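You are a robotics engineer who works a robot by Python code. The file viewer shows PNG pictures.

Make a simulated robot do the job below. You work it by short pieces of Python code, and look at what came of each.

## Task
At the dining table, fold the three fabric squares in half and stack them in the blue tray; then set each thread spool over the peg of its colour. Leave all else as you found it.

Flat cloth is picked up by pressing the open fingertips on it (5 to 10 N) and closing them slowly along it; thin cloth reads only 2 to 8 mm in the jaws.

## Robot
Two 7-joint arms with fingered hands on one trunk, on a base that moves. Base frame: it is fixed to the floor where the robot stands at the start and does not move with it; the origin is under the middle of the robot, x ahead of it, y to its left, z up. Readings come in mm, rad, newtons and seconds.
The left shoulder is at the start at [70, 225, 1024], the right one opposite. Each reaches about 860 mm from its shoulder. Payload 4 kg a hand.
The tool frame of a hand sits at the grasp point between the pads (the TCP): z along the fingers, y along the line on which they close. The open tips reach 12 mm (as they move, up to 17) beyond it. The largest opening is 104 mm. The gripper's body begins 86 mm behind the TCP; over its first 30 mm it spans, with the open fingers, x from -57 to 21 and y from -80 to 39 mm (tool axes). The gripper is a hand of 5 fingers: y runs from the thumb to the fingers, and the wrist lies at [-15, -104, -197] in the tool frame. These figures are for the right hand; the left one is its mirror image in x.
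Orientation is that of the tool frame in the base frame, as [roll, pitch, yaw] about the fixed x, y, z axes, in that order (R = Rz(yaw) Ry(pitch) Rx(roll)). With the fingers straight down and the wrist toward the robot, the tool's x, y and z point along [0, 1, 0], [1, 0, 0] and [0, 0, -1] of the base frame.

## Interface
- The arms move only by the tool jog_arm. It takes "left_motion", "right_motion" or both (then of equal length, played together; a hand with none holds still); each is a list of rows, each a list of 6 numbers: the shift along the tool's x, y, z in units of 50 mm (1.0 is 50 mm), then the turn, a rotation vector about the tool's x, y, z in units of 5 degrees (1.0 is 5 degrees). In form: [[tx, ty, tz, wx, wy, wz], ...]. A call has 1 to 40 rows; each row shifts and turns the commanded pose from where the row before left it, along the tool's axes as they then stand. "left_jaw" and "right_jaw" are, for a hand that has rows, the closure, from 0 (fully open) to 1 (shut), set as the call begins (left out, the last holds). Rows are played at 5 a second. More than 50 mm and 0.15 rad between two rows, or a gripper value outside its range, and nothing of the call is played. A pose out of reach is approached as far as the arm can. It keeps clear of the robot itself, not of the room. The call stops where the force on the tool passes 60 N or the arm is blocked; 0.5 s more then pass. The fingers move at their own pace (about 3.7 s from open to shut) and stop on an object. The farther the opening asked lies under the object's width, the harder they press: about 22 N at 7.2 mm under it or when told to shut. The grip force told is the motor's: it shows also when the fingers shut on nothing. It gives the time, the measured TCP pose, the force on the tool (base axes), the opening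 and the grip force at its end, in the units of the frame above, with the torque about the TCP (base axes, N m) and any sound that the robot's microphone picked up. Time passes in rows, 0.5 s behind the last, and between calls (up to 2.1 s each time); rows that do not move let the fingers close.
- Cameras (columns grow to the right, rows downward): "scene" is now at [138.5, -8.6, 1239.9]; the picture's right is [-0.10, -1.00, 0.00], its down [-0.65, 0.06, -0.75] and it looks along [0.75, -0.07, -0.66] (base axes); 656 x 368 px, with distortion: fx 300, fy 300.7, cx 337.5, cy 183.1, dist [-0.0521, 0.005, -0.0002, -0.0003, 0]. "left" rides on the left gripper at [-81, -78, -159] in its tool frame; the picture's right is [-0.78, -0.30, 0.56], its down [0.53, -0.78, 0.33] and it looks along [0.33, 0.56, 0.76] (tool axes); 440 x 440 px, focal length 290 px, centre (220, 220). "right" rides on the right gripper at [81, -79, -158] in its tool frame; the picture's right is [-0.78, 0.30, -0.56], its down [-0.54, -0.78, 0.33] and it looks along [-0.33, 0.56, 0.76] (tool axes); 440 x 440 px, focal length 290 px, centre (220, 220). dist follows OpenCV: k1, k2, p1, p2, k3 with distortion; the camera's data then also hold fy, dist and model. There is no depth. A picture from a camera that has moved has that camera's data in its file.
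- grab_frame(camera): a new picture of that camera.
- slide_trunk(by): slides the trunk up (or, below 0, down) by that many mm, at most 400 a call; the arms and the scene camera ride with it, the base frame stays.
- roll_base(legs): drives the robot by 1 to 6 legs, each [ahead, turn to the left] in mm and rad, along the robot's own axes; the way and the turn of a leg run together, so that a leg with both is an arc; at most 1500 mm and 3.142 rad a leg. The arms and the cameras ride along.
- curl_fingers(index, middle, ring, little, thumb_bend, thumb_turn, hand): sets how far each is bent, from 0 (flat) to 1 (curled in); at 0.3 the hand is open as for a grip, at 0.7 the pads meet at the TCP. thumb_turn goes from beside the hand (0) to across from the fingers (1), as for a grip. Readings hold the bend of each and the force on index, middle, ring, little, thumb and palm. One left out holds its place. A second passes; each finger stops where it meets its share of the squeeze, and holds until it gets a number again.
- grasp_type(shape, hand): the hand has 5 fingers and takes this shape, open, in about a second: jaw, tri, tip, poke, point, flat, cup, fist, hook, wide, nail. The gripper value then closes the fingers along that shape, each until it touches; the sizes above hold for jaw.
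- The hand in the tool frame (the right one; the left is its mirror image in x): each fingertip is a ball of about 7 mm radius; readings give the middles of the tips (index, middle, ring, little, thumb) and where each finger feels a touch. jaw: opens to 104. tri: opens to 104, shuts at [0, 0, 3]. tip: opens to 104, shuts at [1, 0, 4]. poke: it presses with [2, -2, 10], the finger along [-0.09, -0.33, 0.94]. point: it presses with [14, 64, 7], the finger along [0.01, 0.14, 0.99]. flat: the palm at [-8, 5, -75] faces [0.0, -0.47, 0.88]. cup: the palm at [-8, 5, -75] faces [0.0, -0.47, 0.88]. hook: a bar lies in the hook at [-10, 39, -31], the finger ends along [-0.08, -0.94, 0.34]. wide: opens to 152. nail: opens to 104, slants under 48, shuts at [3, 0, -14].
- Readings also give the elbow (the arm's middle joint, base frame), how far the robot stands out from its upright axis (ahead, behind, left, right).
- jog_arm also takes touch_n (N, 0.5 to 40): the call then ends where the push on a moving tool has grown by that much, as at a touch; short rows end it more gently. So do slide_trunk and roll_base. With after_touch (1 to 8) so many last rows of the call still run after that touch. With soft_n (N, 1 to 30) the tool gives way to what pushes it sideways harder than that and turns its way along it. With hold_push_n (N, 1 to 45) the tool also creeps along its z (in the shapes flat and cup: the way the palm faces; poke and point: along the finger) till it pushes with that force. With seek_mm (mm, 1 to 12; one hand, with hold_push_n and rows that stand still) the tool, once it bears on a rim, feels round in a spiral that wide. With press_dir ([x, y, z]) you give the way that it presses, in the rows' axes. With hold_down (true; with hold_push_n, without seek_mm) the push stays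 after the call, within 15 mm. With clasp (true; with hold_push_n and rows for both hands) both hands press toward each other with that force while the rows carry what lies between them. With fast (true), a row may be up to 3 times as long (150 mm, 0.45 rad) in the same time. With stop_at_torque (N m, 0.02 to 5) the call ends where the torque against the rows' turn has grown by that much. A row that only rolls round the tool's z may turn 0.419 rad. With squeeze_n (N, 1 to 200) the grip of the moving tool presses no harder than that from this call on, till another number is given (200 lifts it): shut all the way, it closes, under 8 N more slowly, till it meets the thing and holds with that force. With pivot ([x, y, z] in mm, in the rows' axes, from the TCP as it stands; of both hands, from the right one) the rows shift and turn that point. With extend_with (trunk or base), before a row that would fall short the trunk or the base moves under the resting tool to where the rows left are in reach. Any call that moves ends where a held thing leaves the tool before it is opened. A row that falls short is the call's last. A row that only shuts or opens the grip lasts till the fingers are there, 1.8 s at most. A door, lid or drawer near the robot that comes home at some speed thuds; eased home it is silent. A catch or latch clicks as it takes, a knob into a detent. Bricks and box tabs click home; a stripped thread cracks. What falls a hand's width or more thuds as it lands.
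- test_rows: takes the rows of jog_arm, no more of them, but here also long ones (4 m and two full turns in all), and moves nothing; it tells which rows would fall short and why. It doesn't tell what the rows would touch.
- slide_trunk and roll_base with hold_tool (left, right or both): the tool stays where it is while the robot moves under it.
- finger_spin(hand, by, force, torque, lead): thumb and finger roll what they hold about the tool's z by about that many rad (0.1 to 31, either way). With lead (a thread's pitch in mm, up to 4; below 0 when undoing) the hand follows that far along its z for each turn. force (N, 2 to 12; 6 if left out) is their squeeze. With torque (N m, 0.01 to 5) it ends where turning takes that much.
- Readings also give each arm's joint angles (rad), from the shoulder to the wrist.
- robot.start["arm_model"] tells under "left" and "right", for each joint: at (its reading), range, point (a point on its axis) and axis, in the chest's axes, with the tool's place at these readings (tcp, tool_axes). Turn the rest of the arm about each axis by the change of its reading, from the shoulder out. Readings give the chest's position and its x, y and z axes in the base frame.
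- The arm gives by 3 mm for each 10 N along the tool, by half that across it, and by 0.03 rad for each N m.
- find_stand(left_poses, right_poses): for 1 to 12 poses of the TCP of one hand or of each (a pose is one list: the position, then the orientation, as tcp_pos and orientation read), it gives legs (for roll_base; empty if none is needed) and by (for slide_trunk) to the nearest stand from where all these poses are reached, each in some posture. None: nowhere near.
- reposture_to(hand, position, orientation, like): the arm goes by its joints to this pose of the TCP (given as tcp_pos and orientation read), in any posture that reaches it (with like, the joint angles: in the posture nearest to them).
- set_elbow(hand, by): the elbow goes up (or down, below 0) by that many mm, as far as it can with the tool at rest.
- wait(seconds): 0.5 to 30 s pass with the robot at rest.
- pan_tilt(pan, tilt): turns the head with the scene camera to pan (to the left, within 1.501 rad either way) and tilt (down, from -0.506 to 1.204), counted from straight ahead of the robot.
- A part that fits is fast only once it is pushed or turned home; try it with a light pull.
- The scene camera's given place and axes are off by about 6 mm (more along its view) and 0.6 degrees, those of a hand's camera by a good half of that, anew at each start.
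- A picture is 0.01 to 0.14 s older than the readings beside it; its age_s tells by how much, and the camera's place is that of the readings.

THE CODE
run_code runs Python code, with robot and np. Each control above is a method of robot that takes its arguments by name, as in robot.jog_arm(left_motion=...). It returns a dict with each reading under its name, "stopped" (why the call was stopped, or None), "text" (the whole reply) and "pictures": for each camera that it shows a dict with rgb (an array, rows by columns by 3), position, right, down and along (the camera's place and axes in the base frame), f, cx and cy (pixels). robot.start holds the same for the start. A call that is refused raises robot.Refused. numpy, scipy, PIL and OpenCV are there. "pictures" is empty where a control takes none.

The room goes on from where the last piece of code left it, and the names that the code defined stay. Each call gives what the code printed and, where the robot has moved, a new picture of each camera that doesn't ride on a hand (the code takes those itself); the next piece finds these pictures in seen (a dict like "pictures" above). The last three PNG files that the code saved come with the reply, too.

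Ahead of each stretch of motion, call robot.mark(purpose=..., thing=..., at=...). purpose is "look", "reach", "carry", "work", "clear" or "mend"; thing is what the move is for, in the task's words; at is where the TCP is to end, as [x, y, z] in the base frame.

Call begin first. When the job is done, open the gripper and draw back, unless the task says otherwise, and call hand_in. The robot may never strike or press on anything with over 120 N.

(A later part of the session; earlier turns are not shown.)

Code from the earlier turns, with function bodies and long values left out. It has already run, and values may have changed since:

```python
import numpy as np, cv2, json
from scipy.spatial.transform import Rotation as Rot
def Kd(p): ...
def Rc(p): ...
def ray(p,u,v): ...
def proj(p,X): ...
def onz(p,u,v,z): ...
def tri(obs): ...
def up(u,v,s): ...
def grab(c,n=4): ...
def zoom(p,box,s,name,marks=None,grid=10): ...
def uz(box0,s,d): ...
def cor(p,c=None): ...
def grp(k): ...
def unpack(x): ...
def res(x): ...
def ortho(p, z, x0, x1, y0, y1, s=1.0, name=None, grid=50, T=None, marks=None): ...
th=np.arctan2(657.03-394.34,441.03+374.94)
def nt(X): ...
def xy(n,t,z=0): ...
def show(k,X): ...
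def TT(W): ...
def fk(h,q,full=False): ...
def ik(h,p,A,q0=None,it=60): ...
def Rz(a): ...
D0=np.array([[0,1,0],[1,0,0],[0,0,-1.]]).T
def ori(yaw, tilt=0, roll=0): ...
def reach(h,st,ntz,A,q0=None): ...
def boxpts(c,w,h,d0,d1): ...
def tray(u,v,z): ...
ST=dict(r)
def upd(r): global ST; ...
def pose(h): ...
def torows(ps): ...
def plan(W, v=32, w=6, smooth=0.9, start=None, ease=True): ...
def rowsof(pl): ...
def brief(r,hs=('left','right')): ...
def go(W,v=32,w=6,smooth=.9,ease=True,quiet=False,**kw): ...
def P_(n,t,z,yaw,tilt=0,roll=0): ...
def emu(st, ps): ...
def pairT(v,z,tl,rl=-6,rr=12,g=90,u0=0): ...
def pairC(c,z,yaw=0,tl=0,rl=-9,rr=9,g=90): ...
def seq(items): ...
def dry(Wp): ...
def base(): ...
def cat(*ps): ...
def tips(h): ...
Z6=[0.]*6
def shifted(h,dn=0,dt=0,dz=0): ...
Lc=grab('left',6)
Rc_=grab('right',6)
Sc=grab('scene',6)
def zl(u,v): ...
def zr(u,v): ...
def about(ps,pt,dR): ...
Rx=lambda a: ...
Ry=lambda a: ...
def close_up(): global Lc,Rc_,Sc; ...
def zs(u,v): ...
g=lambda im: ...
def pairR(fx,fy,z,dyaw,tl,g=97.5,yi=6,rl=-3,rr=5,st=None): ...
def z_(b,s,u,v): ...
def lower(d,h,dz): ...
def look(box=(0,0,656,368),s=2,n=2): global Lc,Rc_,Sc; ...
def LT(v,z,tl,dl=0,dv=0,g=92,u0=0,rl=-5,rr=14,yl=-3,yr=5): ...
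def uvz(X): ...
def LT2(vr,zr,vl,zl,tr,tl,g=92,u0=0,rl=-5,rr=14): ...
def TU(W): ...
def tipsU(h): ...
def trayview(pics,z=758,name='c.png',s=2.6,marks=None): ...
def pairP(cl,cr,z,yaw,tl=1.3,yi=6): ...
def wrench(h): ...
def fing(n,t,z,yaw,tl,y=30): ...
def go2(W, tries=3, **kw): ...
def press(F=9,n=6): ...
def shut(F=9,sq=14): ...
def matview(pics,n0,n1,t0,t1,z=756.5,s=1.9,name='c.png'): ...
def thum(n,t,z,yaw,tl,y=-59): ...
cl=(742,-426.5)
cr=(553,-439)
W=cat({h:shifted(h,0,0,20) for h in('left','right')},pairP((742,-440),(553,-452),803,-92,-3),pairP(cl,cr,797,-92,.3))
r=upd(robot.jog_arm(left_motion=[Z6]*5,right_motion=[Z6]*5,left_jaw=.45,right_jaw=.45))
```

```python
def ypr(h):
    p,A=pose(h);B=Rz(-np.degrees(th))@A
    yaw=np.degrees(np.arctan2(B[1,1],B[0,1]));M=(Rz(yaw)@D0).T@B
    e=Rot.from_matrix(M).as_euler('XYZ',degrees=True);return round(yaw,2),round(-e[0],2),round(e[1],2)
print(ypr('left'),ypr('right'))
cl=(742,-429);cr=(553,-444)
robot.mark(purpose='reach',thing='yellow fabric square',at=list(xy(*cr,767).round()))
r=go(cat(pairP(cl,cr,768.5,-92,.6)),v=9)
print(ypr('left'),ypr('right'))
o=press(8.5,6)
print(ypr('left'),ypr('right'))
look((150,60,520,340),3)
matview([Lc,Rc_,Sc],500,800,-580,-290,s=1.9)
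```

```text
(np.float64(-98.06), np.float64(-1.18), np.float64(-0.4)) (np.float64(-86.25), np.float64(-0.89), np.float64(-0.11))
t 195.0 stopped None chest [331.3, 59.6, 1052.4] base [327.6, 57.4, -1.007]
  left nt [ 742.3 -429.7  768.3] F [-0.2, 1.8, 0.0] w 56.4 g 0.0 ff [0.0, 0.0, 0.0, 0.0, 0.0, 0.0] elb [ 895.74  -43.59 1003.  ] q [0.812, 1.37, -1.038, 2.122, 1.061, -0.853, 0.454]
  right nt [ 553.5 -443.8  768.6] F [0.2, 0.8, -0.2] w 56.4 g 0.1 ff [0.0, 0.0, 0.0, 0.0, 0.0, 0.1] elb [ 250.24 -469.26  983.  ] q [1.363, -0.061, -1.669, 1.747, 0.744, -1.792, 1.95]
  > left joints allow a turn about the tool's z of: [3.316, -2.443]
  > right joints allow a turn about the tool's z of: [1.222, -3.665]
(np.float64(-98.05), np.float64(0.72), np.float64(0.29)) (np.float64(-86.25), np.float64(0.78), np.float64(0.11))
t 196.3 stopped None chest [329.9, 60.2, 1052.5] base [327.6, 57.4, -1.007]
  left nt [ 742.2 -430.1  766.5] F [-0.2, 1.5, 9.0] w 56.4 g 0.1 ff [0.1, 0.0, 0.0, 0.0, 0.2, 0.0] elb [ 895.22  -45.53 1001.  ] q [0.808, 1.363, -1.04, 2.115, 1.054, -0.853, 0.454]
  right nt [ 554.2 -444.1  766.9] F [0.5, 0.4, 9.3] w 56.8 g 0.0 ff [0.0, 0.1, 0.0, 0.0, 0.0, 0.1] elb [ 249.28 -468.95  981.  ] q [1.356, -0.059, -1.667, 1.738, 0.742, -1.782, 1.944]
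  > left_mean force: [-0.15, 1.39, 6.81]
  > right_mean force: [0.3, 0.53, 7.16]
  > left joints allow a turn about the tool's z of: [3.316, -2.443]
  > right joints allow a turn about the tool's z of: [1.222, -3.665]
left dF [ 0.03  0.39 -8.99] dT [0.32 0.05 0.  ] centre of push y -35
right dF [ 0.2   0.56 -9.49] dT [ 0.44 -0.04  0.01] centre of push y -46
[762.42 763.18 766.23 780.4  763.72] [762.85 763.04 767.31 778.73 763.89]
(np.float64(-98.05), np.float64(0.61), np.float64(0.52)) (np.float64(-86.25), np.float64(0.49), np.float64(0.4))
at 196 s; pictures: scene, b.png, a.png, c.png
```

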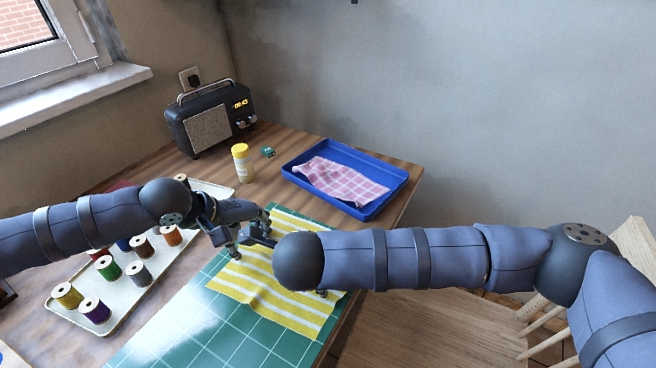

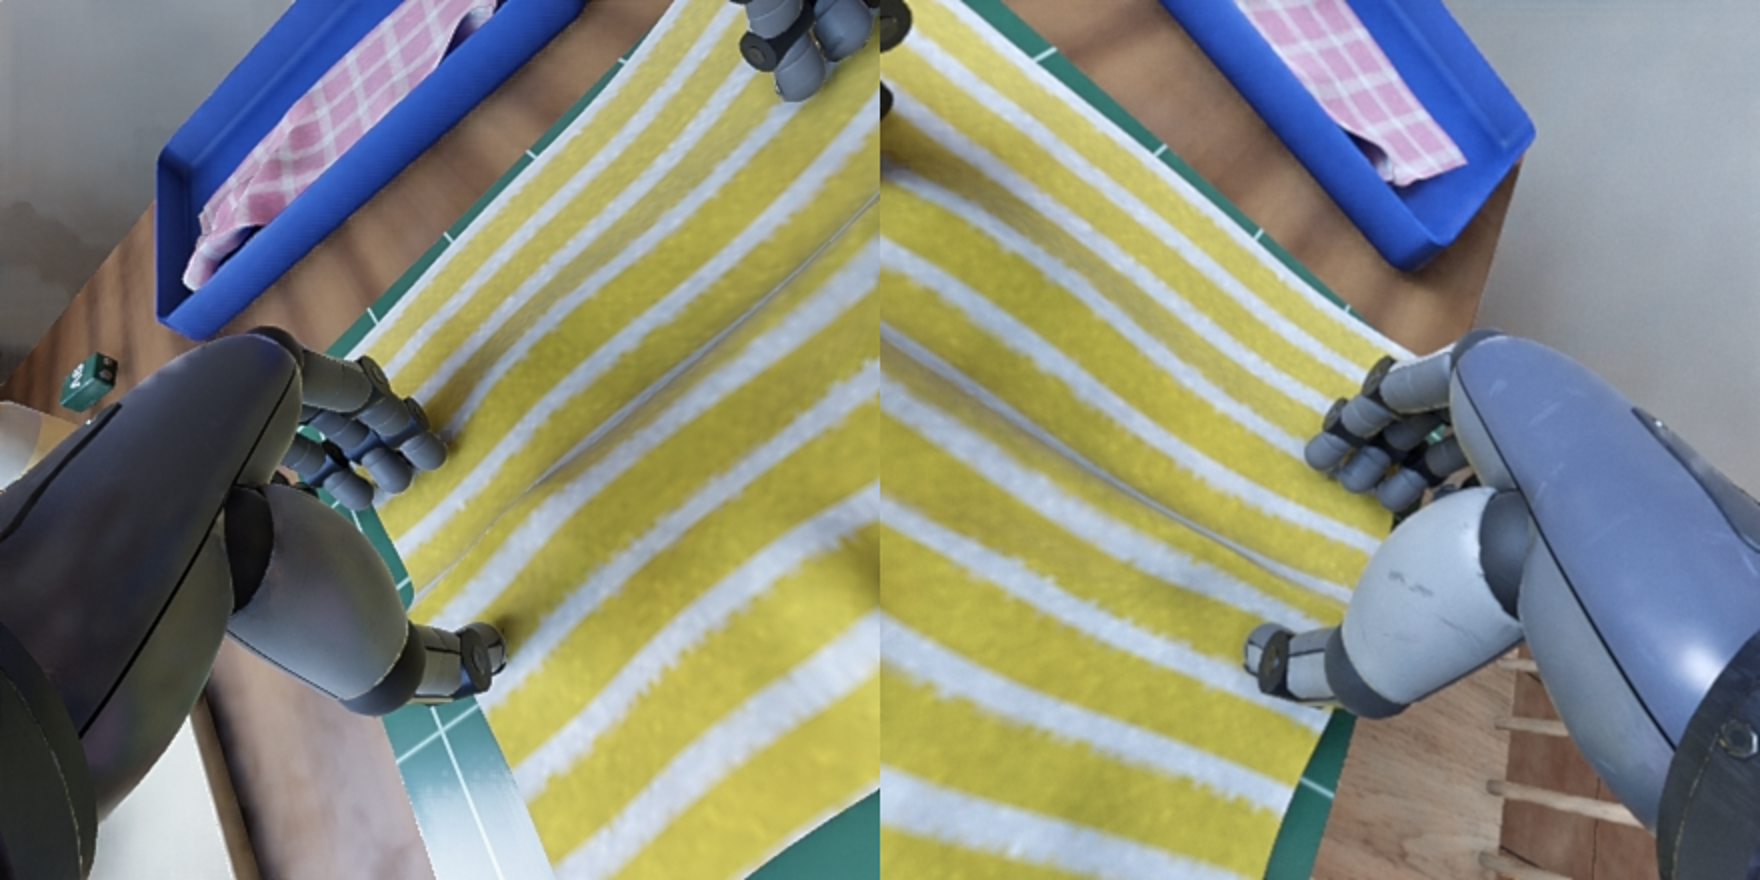

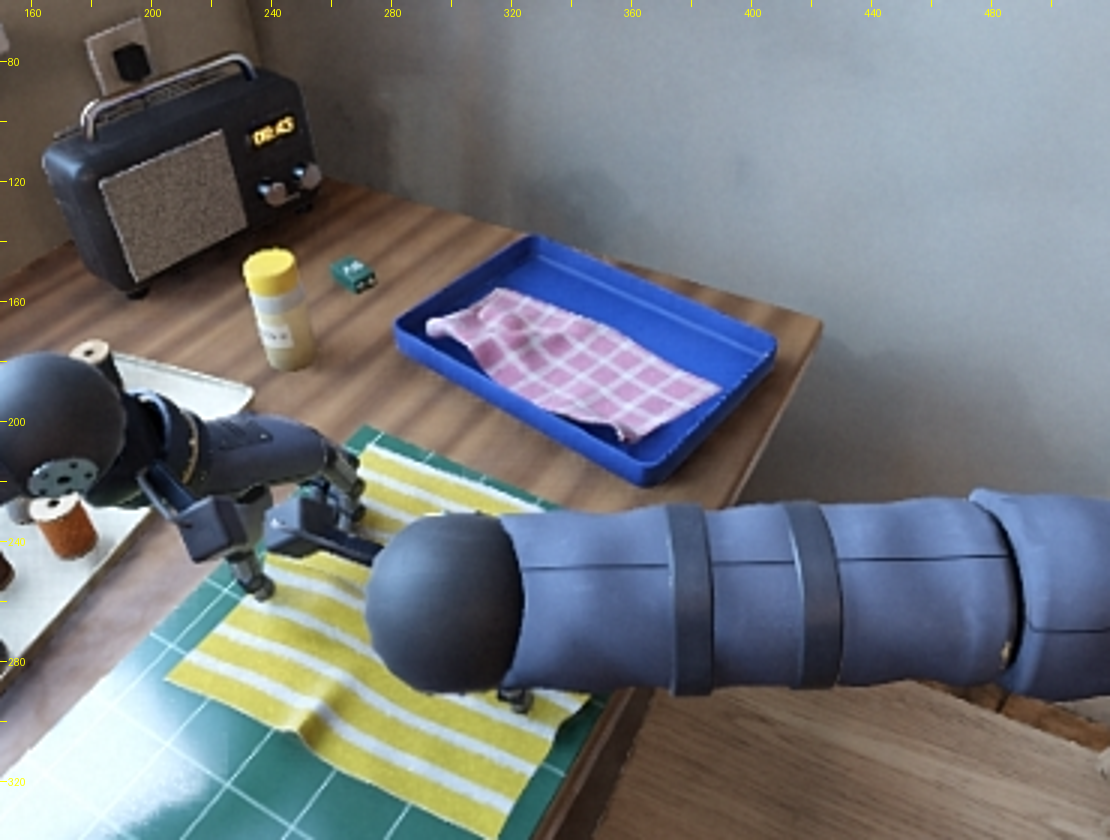

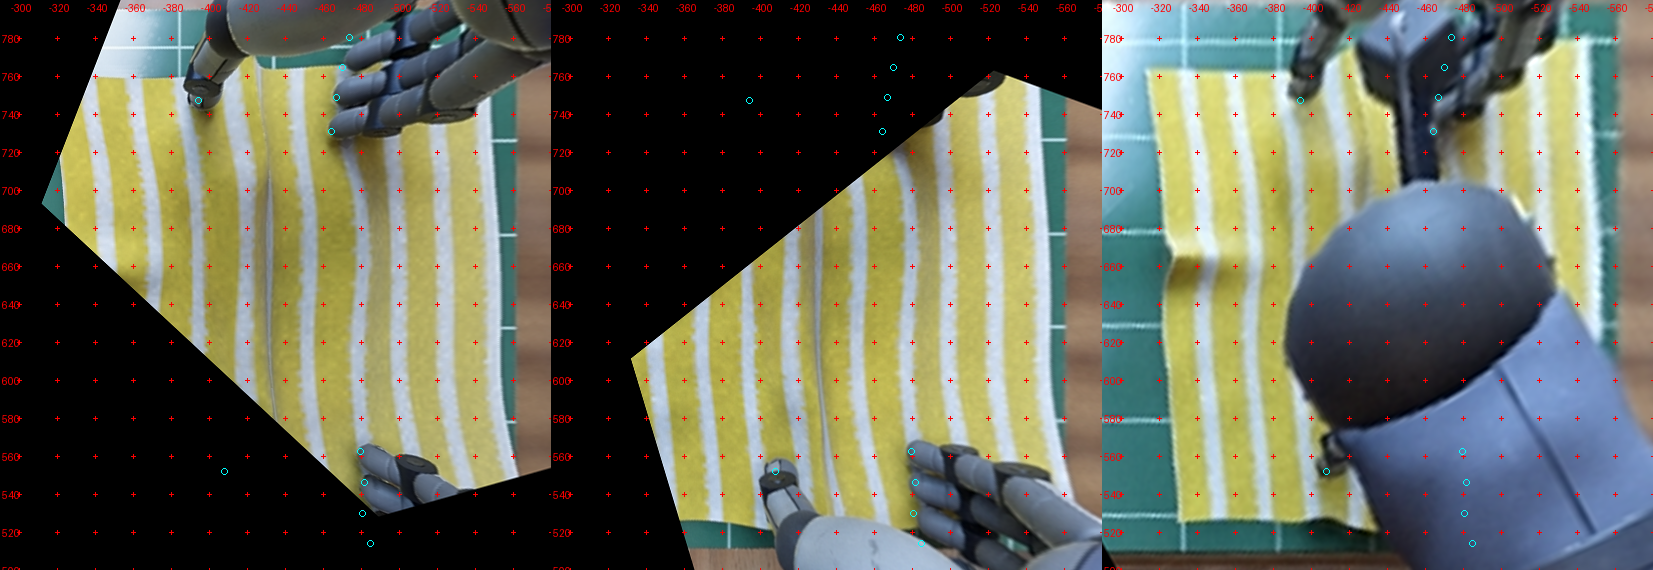

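```python
robot.mark(purpose='work',thing='yellow fabric square',at=list(xy(*cr,767).round()))
T0={'left':wrench('left')[1]-np.array([.32,.05,0]),'right':wrench('right')[1]-np.array([.44,-.04,.01])}
def bal():
    for h in T0:
        f_,t_=wrench(h);print(h,'F',f_.round(1),'dT',(t_-T0[h]).round(2),'y',round(1000*(t_-T0[h])[0]/f_[2]),ypr(h),tips(h)[:,2].round(1))
r=upd(robot.jog_arm(left_motion=[[0,0,0,.06,0,0]]*2+[Z6]*3,right_motion=[[0,0,0,.07,0,0]]*2+[Z6]*3,hold_push_n=8.5));brief(r);bal()
```

```text
t 197.8 stopped None chest [330.0, 60.4, 1052.5] base [327.6, 57.4, -1.007]
  left nt [ 742.2 -429.9  766.9] F [0.2, 0.8, 7.1] w 57.5 g 0.0 ff [0.1, 0.0, 0.0, 0.1, 0.0, 0.0] elb [ 895.22  -45.53 1001.  ] q [0.81, 1.361, -1.038, 2.114, 1.059, -0.859, 0.45]
  right nt [ 553.9 -444.   767. ] F [-0.7, 1.4, 9.3] w 52.7 g 2.3 ff [0.1, 0.1, 0.0, 0.0, 0.0, 0.0] elb [ 248.33 -468.65  980.  ] q [1.354, -0.056, -1.663, 1.74, 0.744, -1.78, 1.943]
  > left_mean force: [-0.08, 0.24, 7.88]
  > right_mean force: [-0.17, 0.12, 9.21]
  > left joints allow a turn about the tool's z of: [3.316, -2.443]
  > right joints allow a turn about the tool's z of: [1.222, -3.665]
left F [ 0.4 -0.7 -7.1] dT [0.07 0.08 0.07] y -10 (np.float64(-98.05), np.float64(0.38), np.float64(0.4)) [762.7 763.4 766.4 780.6 763.6]
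right F [-0.1 -1.5 -9.3] dT [-0.19  0.12 -0.1 ] y 21 (np.float64(-86.25), np.float64(0.21), np.float64(0.52)) [762.7 762.9 767.  778.8 763.6]
at 198 s; pictures: scene
```

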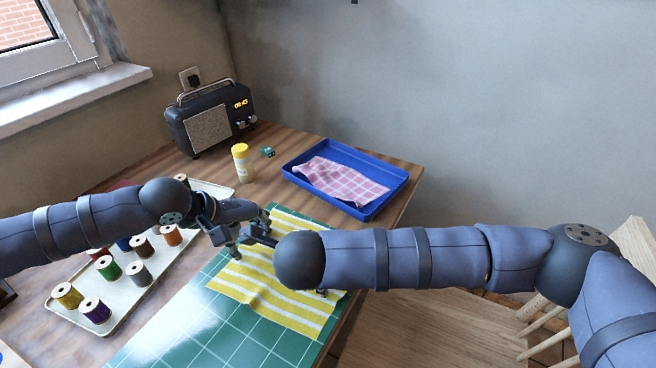

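```python
r=upd(robot.jog_arm(left_motion=[Z6]*8,right_motion=[[0,0,0,-.05,0,0]]+[Z6]*7,left_jaw=.77,right_jaw=.77,hold_push_n=8.5));brief(r);bal()
print(ST['left_fingertips'],ST['right_fingertips'])
look((150,160,420,340),4)
matview([Lc,Rc_,Sc],500,800,-580,-290,s=1.9)
```

```text
t 199.4 stopped stopped in row 6 (right hand): the held thing left the tool; the commanded pose is now the measured one chest [330.6, 60.1, 1052.4] base [327.5, 57.5, -1.007]
  left nt [ 741.9 -430.9  765.8] F [-1.1, 0.8, 0.0] w 16.0 g 21.3 ff [0.0, 0.0, 0.1, 0.0, 0.0, 0.1] elb [ 895.22  -45.53 1001.  ] q [0.806, 1.361, -1.038, 2.115, 1.054, -0.852, 0.454]
  right nt [ 554.  -445.8  767.1] F [-1.1, 2.9, 6.5] w 23.5 g 0.1 ff [0.0, 0.0, 0.1, 0.0, 0.0, 0.1] elb [ 248.33 -468.65  981.  ] q [1.356, -0.056, -1.667, 1.744, 0.733, -1.784, 1.944]
  > left_mean force: [-0.7, -0.3, 8.3]
  > right_mean force: [0.52, -1.59, 5.71]
  > left joints allow a turn about the tool's z of: [3.491, -2.443]
  > right joints allow a turn about the tool's z of: [1.222, -3.665]
  > stopped in row 6 (right hand): the held thing left the tool; the commanded pose is now the measured one
left F [-0.9 -1.  -0. ] dT [0.   0.01 0.01] y -146 (np.float64(-98.05), np.float64(0.72), np.float64(0.29)) [764.1 764.7 765.4 778.4 767.5]
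right F [ 0.1 -3.  -6.5] dT [-0.19  0.13  0.01] y 29 (np.float64(-86.14), np.float64(0.89), np.float64(0.52)) [762.8 763.1 767.5 779.1 763.6]
[[-6.2, 9.1, 1.8], [11.4, 11.0, 1.3], [27.5, 10.9, 0.7], [43.1, 13.4, -12.2], [-1.0, -4.7, -1.8]] [[5.7, 22.4, 4.7], [-10.8, 18.1, 4.2], [-27.4, 19.0, -0.4], [-43.0, 20.1, -12.1], [-0.7, -18.8, 3.2]]
at 200 s; pictures: scene, b.png, a.png, c.png
```

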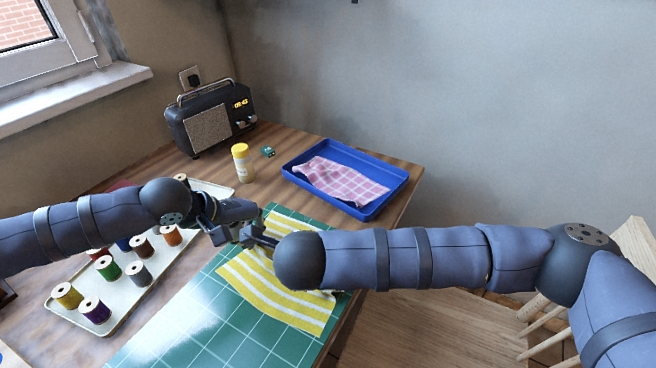

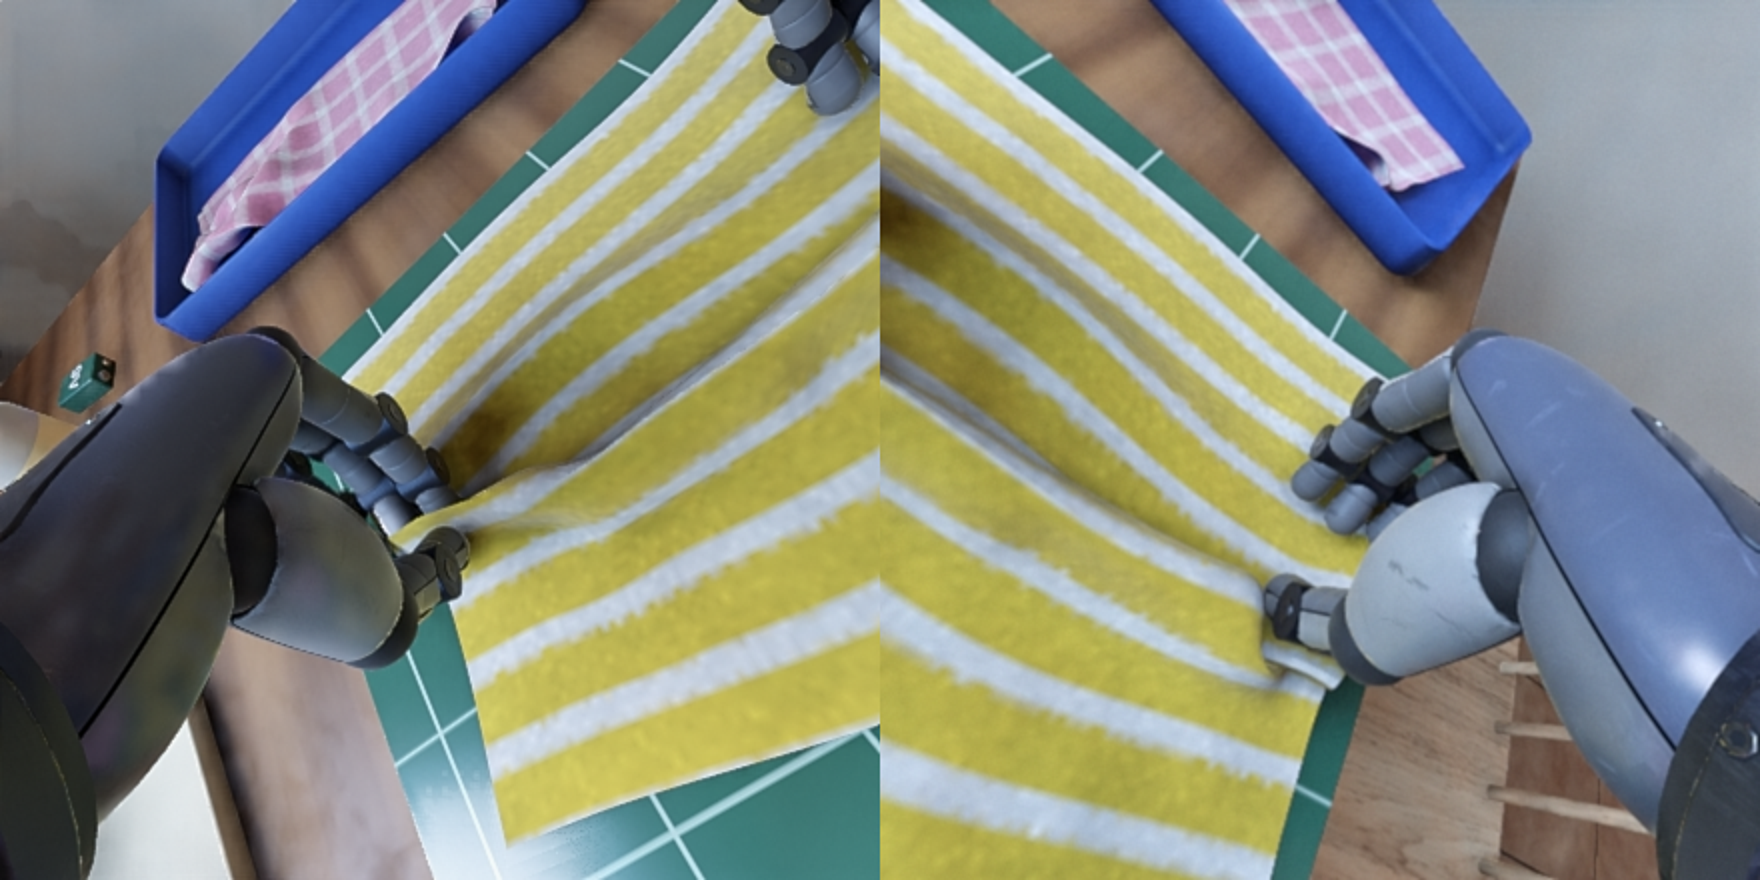

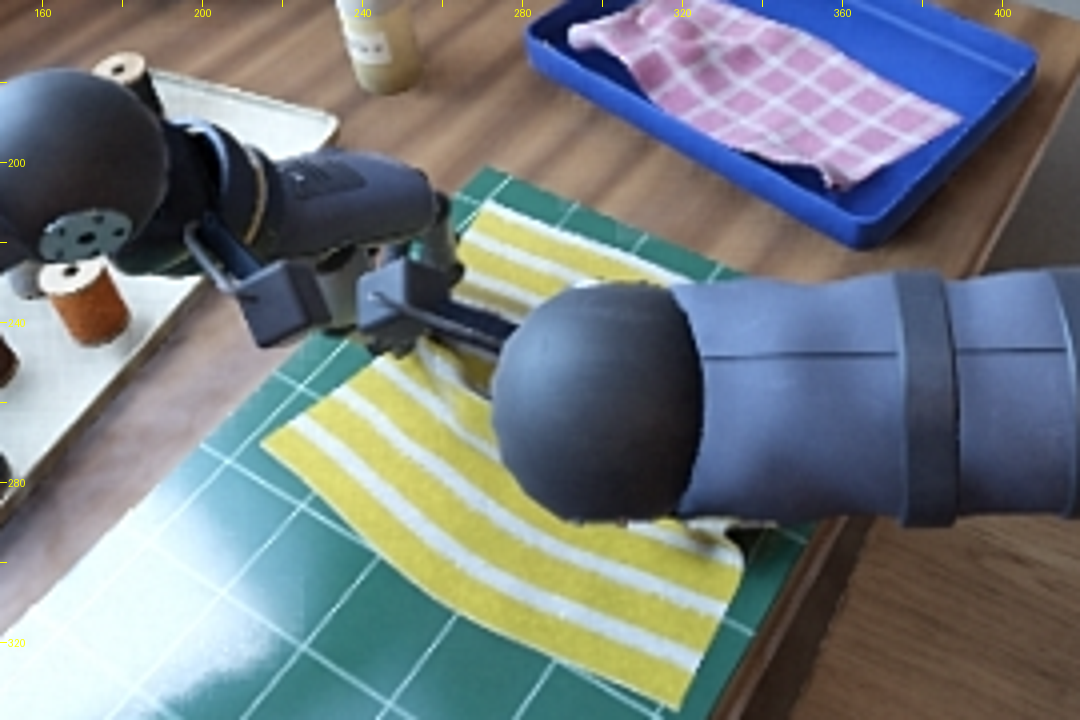

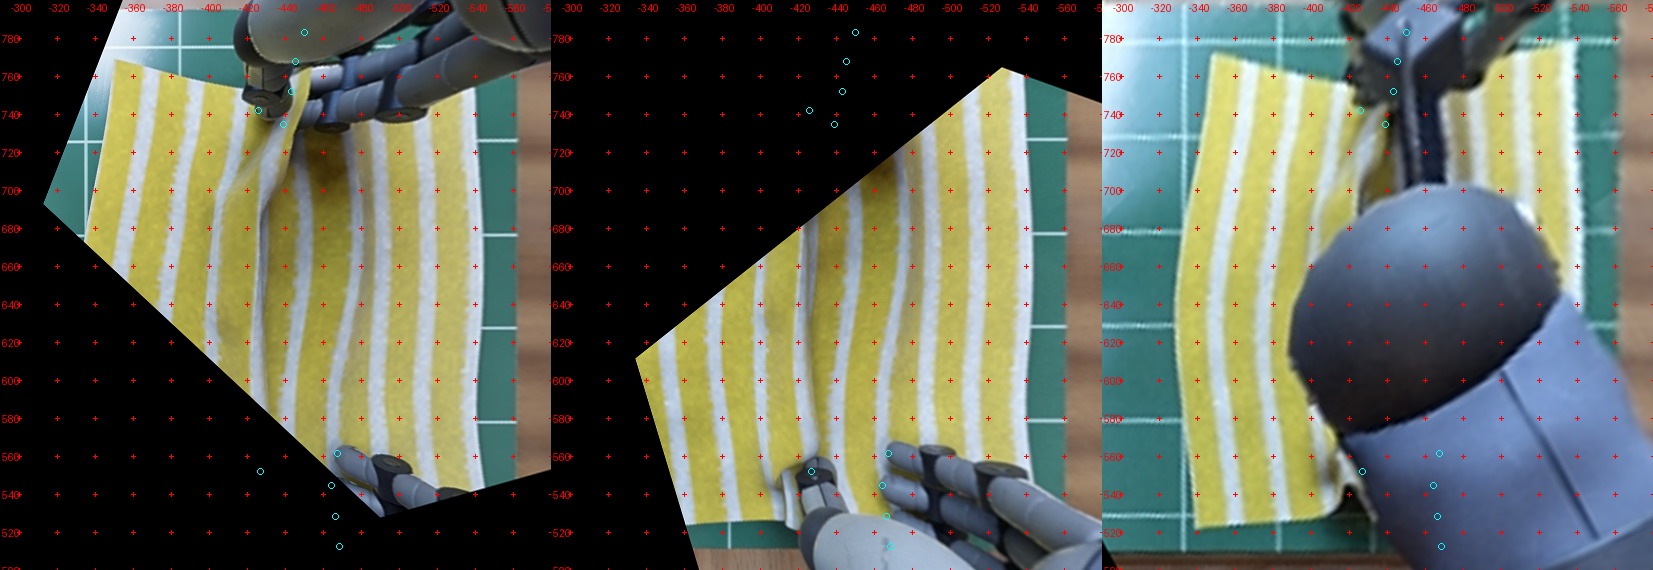

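```python
robot.mark(purpose='mend',thing='yellow fabric square',at=list(xy(553,-432,800).round()))
r=go2({'right':[shifted('right',0,0,24)]},v=12)
r=go2({'right':[P_(556,-434,802,-86,1.3,0)]},v=6,right_jaw=.5);brief(r)
look((150,160,420,340),4)
matview([Lc,Rc_,Sc],500,800,-580,-290,s=1.9)
```

```text
t 202.8 stopped None chest [331.0, 59.6, 1052.5] base [327.6, 57.4, -1.007]
  left nt [ 742.2 -431.9  767. ] F [-0.4, 0.3, 3.1] w 1.7 g 0.4 ff [0.1, 0.1, 0.1, 0.0, 0.2, 0.0] elb [ 895.22  -45.53 1001.  ] q [0.81, 1.361, -1.037, 2.115, 1.056, -0.853, 0.452]
  right nt [ 555.5 -433.9  801.7] F [-0.7, 0.3, 1.1] w 51.3 g 0.0 ff [0.1, 0.0, 0.0, 0.1, 0.1, 0.1] elb [ 256.87 -468.24  995.  ] q [1.395, -0.082, -1.602, 1.775, 0.784, -1.869, 1.939]
  > right joints allow a turn about the tool's z of: [1.047, -3.84]
at 203 s; pictures: scene, b.png, a.png, c.png
```

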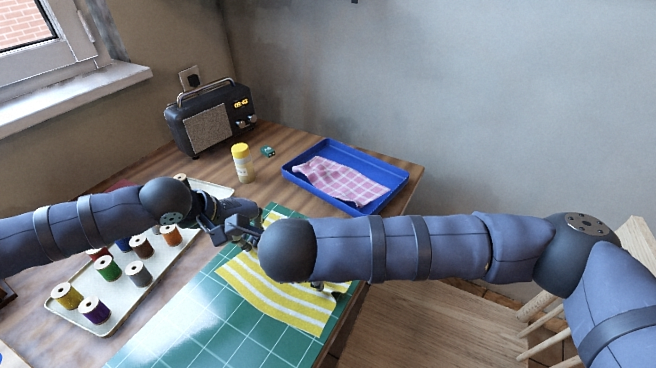

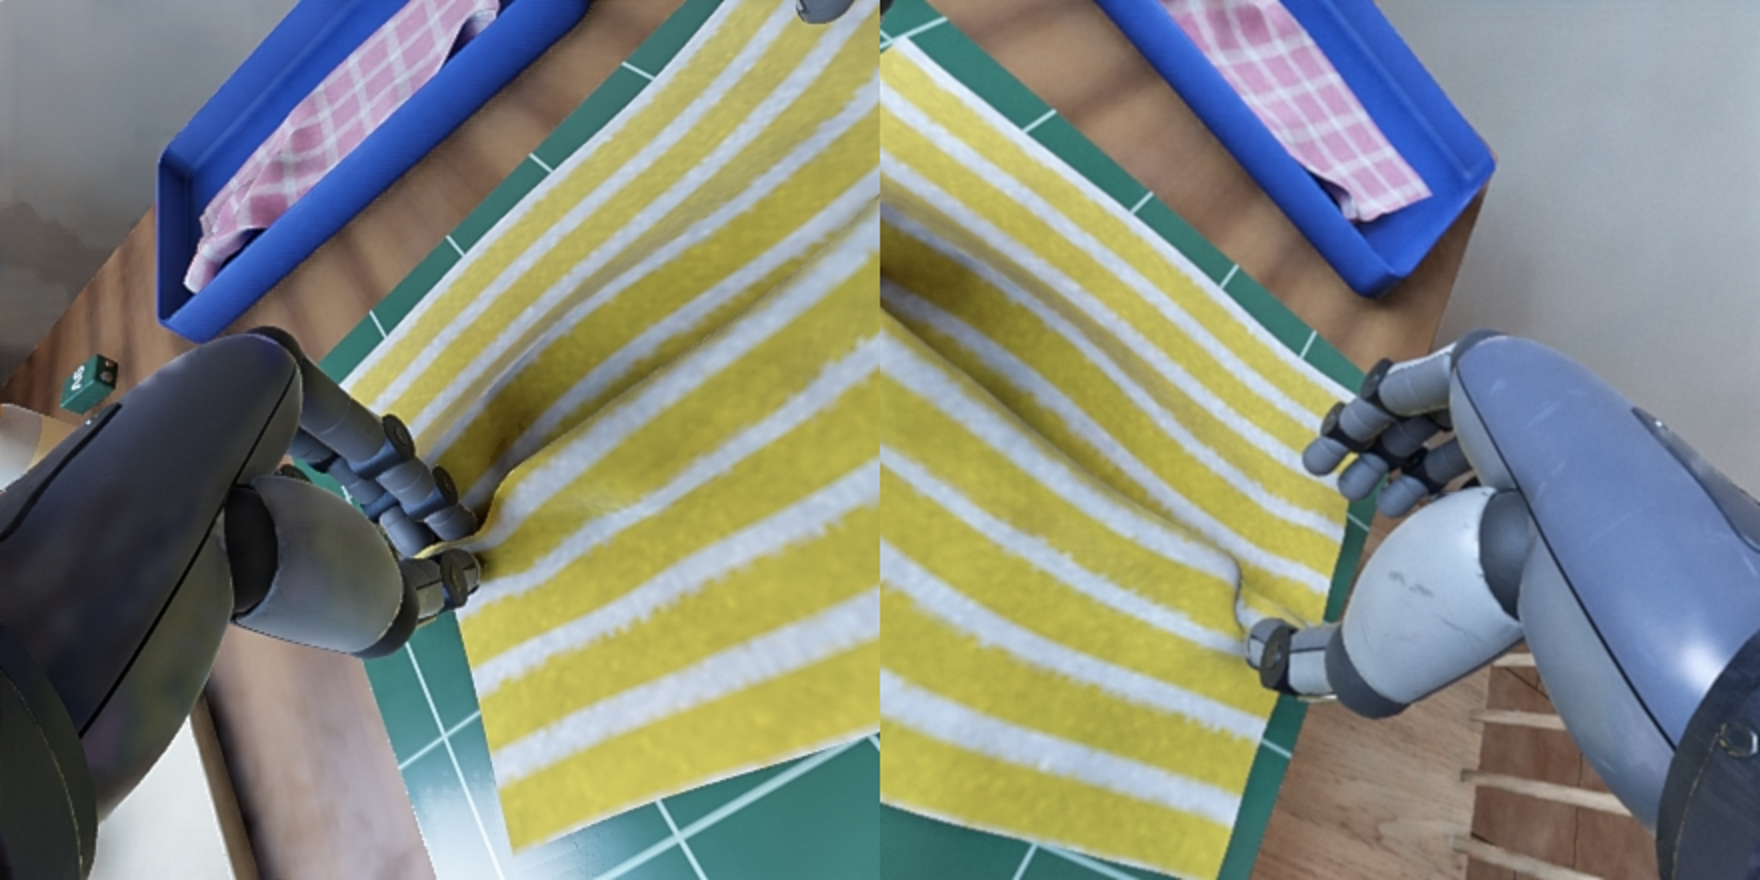

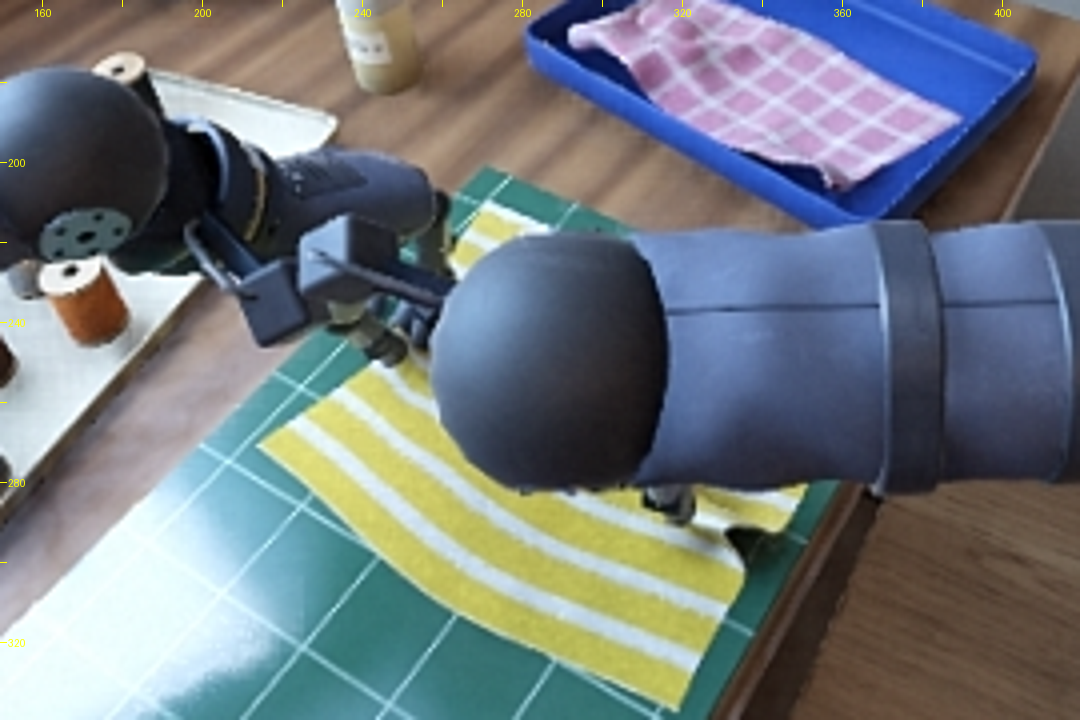

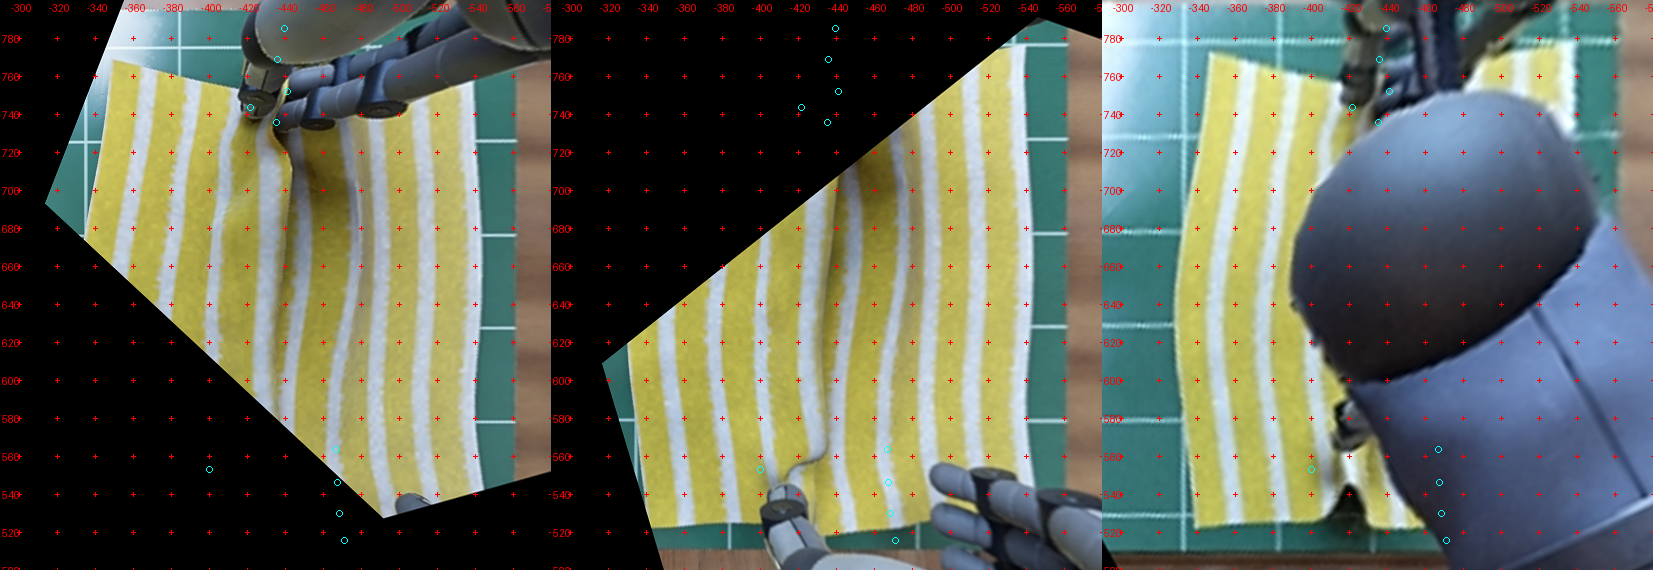

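```python
Rc_=grab('right',4);Sc=grab('scene',6)
zoom(Rc_,(100,220,280,400),5,'b.png',grid=10)
zoom(Sc,(300,265,365,320),14,'a.png',grid=5)
print(nt(cor(Sc)['position']),nt(cor(Rc_)['position']))
print(ST['left_fingertips'],ST['left_gripper_width'],ST['left_gripper_force'])
```

```text
[ 388.25 -173.26 1266.22] [ 632.39 -347.61  959.07]
[[-6.2, 4.7, 3.3], [10.9, 8.0, 4.4], [26.7, 0.2, 0.5], [43.7, 1.8, -11.7], [-0.3, -10.4, 3.3]] 1.7 0.4
at 203 s; pictures: b.png, a.png
```

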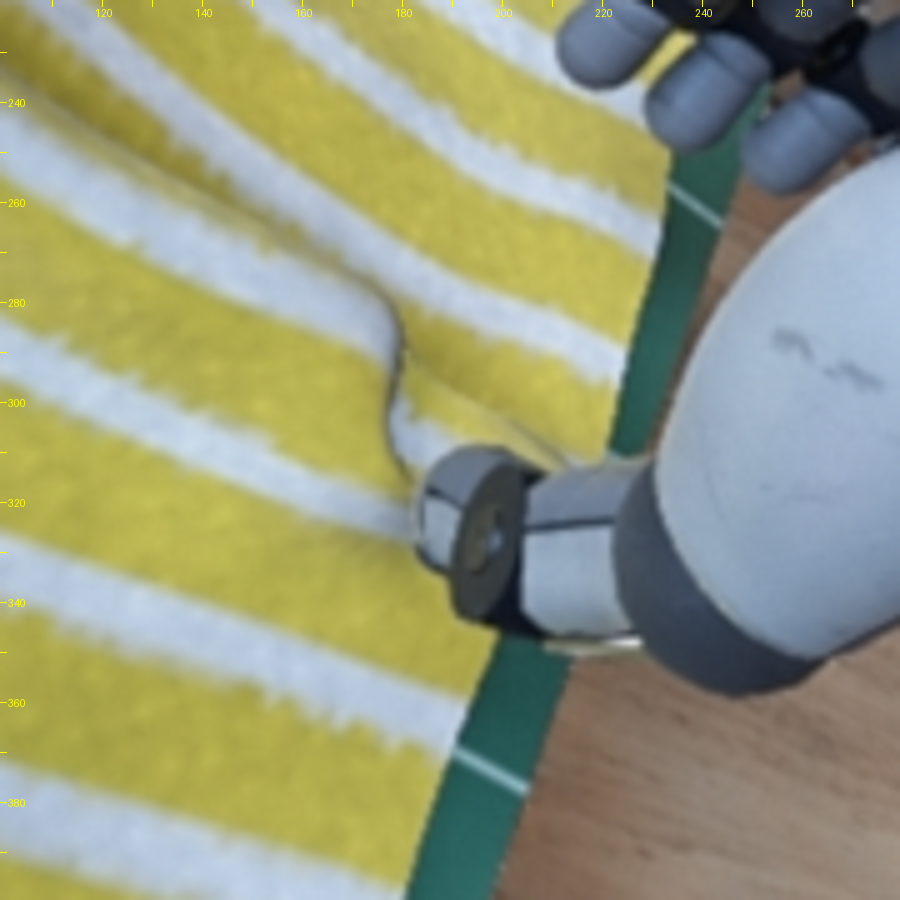

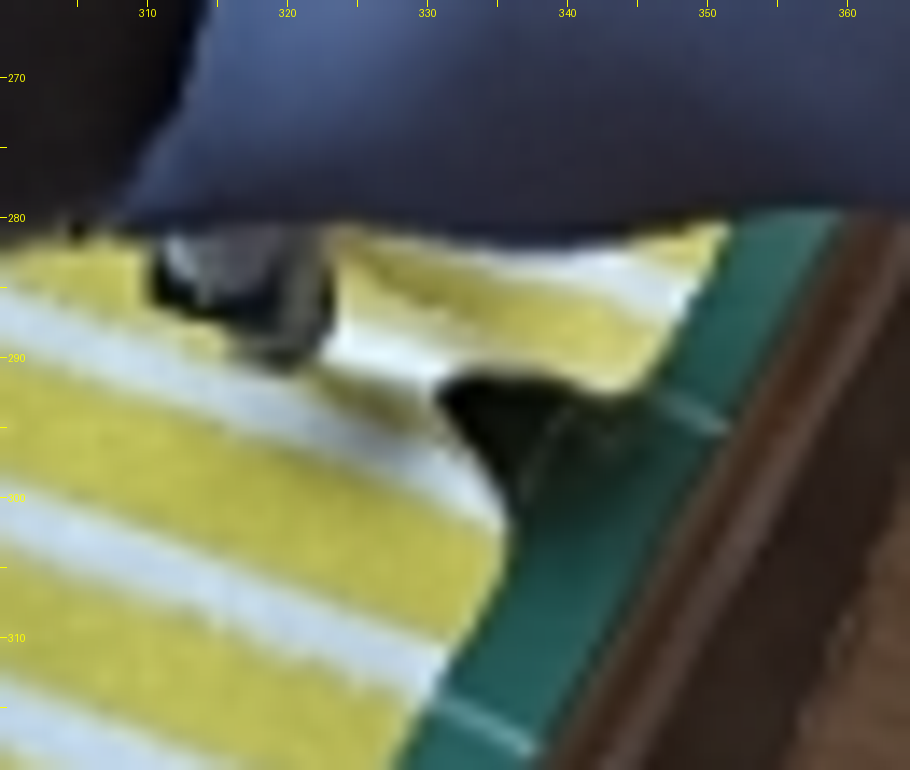

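```python
X=tri([(cor(Sc),331,292),(cor(Rc_),228,349)]);print('apex',nt(X[0]) if isinstance(X,tuple) else nt(X))
W=cat({'left':P_(742,-431,772,-98,1,-6),'right':P_(573,-440,797,-83,.8,0)})
dry(W)
def camgap(Wl,Wr):
    a=Wl[0]+Wl[1]@np.array([-81,-78,-159.]);b=Wr[0]+Wr[1]@np.array([81,-79,-158.]);return np.linalg.norm(a-b).round(1),(nt(a)-nt(b)).round(1)
print('now',camgap(pose('left'),pose('right')))
print('before',camgap(P_(742.2,-430,766.5,-98,.6,.5),P_(554,-444,767,-86.25,.5,.4)))
print('plan',camgap(W['left'][0],W['right'][0]),camgap(W['left'][0],P_(573,-440,767,-83,.8,0)))
```

```text
apex [ 530.82 -395.93  804.39]
    ['every row is in reach']
now (np.float64(53.8), array([ 41.5,   5.7, -33.7]))
before (np.float64(47.2), array([43.2, 18.9, -0.9]))
plan (np.float64(49.9), array([ 46.4,   7.5, -16.7])) (np.float64(48.9), array([46.4,  7.5, 13.3]))
at 203 s; pictures: scene
```

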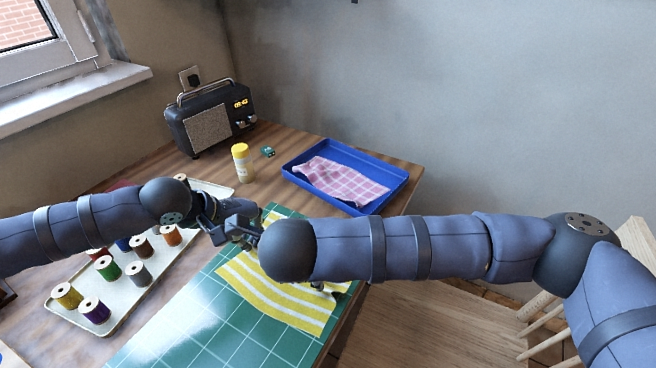

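```python
robot.mark(purpose='reach',thing='yellow fabric square',at=list(xy(573,-440,767).round()))
W=cat({'left':P_(742,-431,771,-98,1,-6),'right':P_(573,-438,803,-83,.8,0)})
rw=rowsof(plan(W,8,2.5))
r=upd(robot.jog_arm(**{k:[Z6]*3+x for k,x in rw.items()},left_jaw=1,squeeze_n=22));brief(r)
print(ST['left_fingertips']);print(tips('right'))
look((150,160,420,340),4)
matview([Lc,Rc_],500,800,-580,-290,s=2.8)
```

```text
t 204.9 stopped None chest [331.3, 59.6, 1052.5] base [327.6, 57.4, -1.007]
  left nt [ 741.8 -430.4  769.5] F [0.1, 0.3, 1.2] w 0.0 g 22.2 ff [0.0, 0.0, 0.1, 0.0, 0.0, 0.0] elb [ 895.06  -39.17 1007.  ] q [0.801, 1.388, -1.028, 2.066, 1.239, -0.777, 0.354]
  right nt [ 573.6 -438.5  802.9] F [-0.3, 0.7, -0.8] w 51.3 g 0.1 ff [0.0, 0.0, 0.1, 0.0, 0.0, 0.0] elb [ 265.06 -465.63  998.  ] q [1.405, -0.106, -1.6, 1.719, 0.778, -1.812, 1.864]
  > left joints allow a turn about the tool's z of: [3.316, -2.443]
  > right joints allow a turn about the tool's z of: [0.873, -3.491]
[[-5.8, 3.0, 4.2], [10.7, 4.4, 3.1], [26.6, -0.7, 0.5], [43.7, 1.8, -11.7], [3.3, -7.7, 1.6]]
[[ 583.8  -471.02  799.4 ]
 [ 566.49 -472.82  799.06]
 [ 549.92 -474.77  803.13]
 [ 536.   -478.26  815.21]
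 [ 569.17 -405.11  800.48]]
at 205 s; pictures: scene, b.png, a.png, c.png
```

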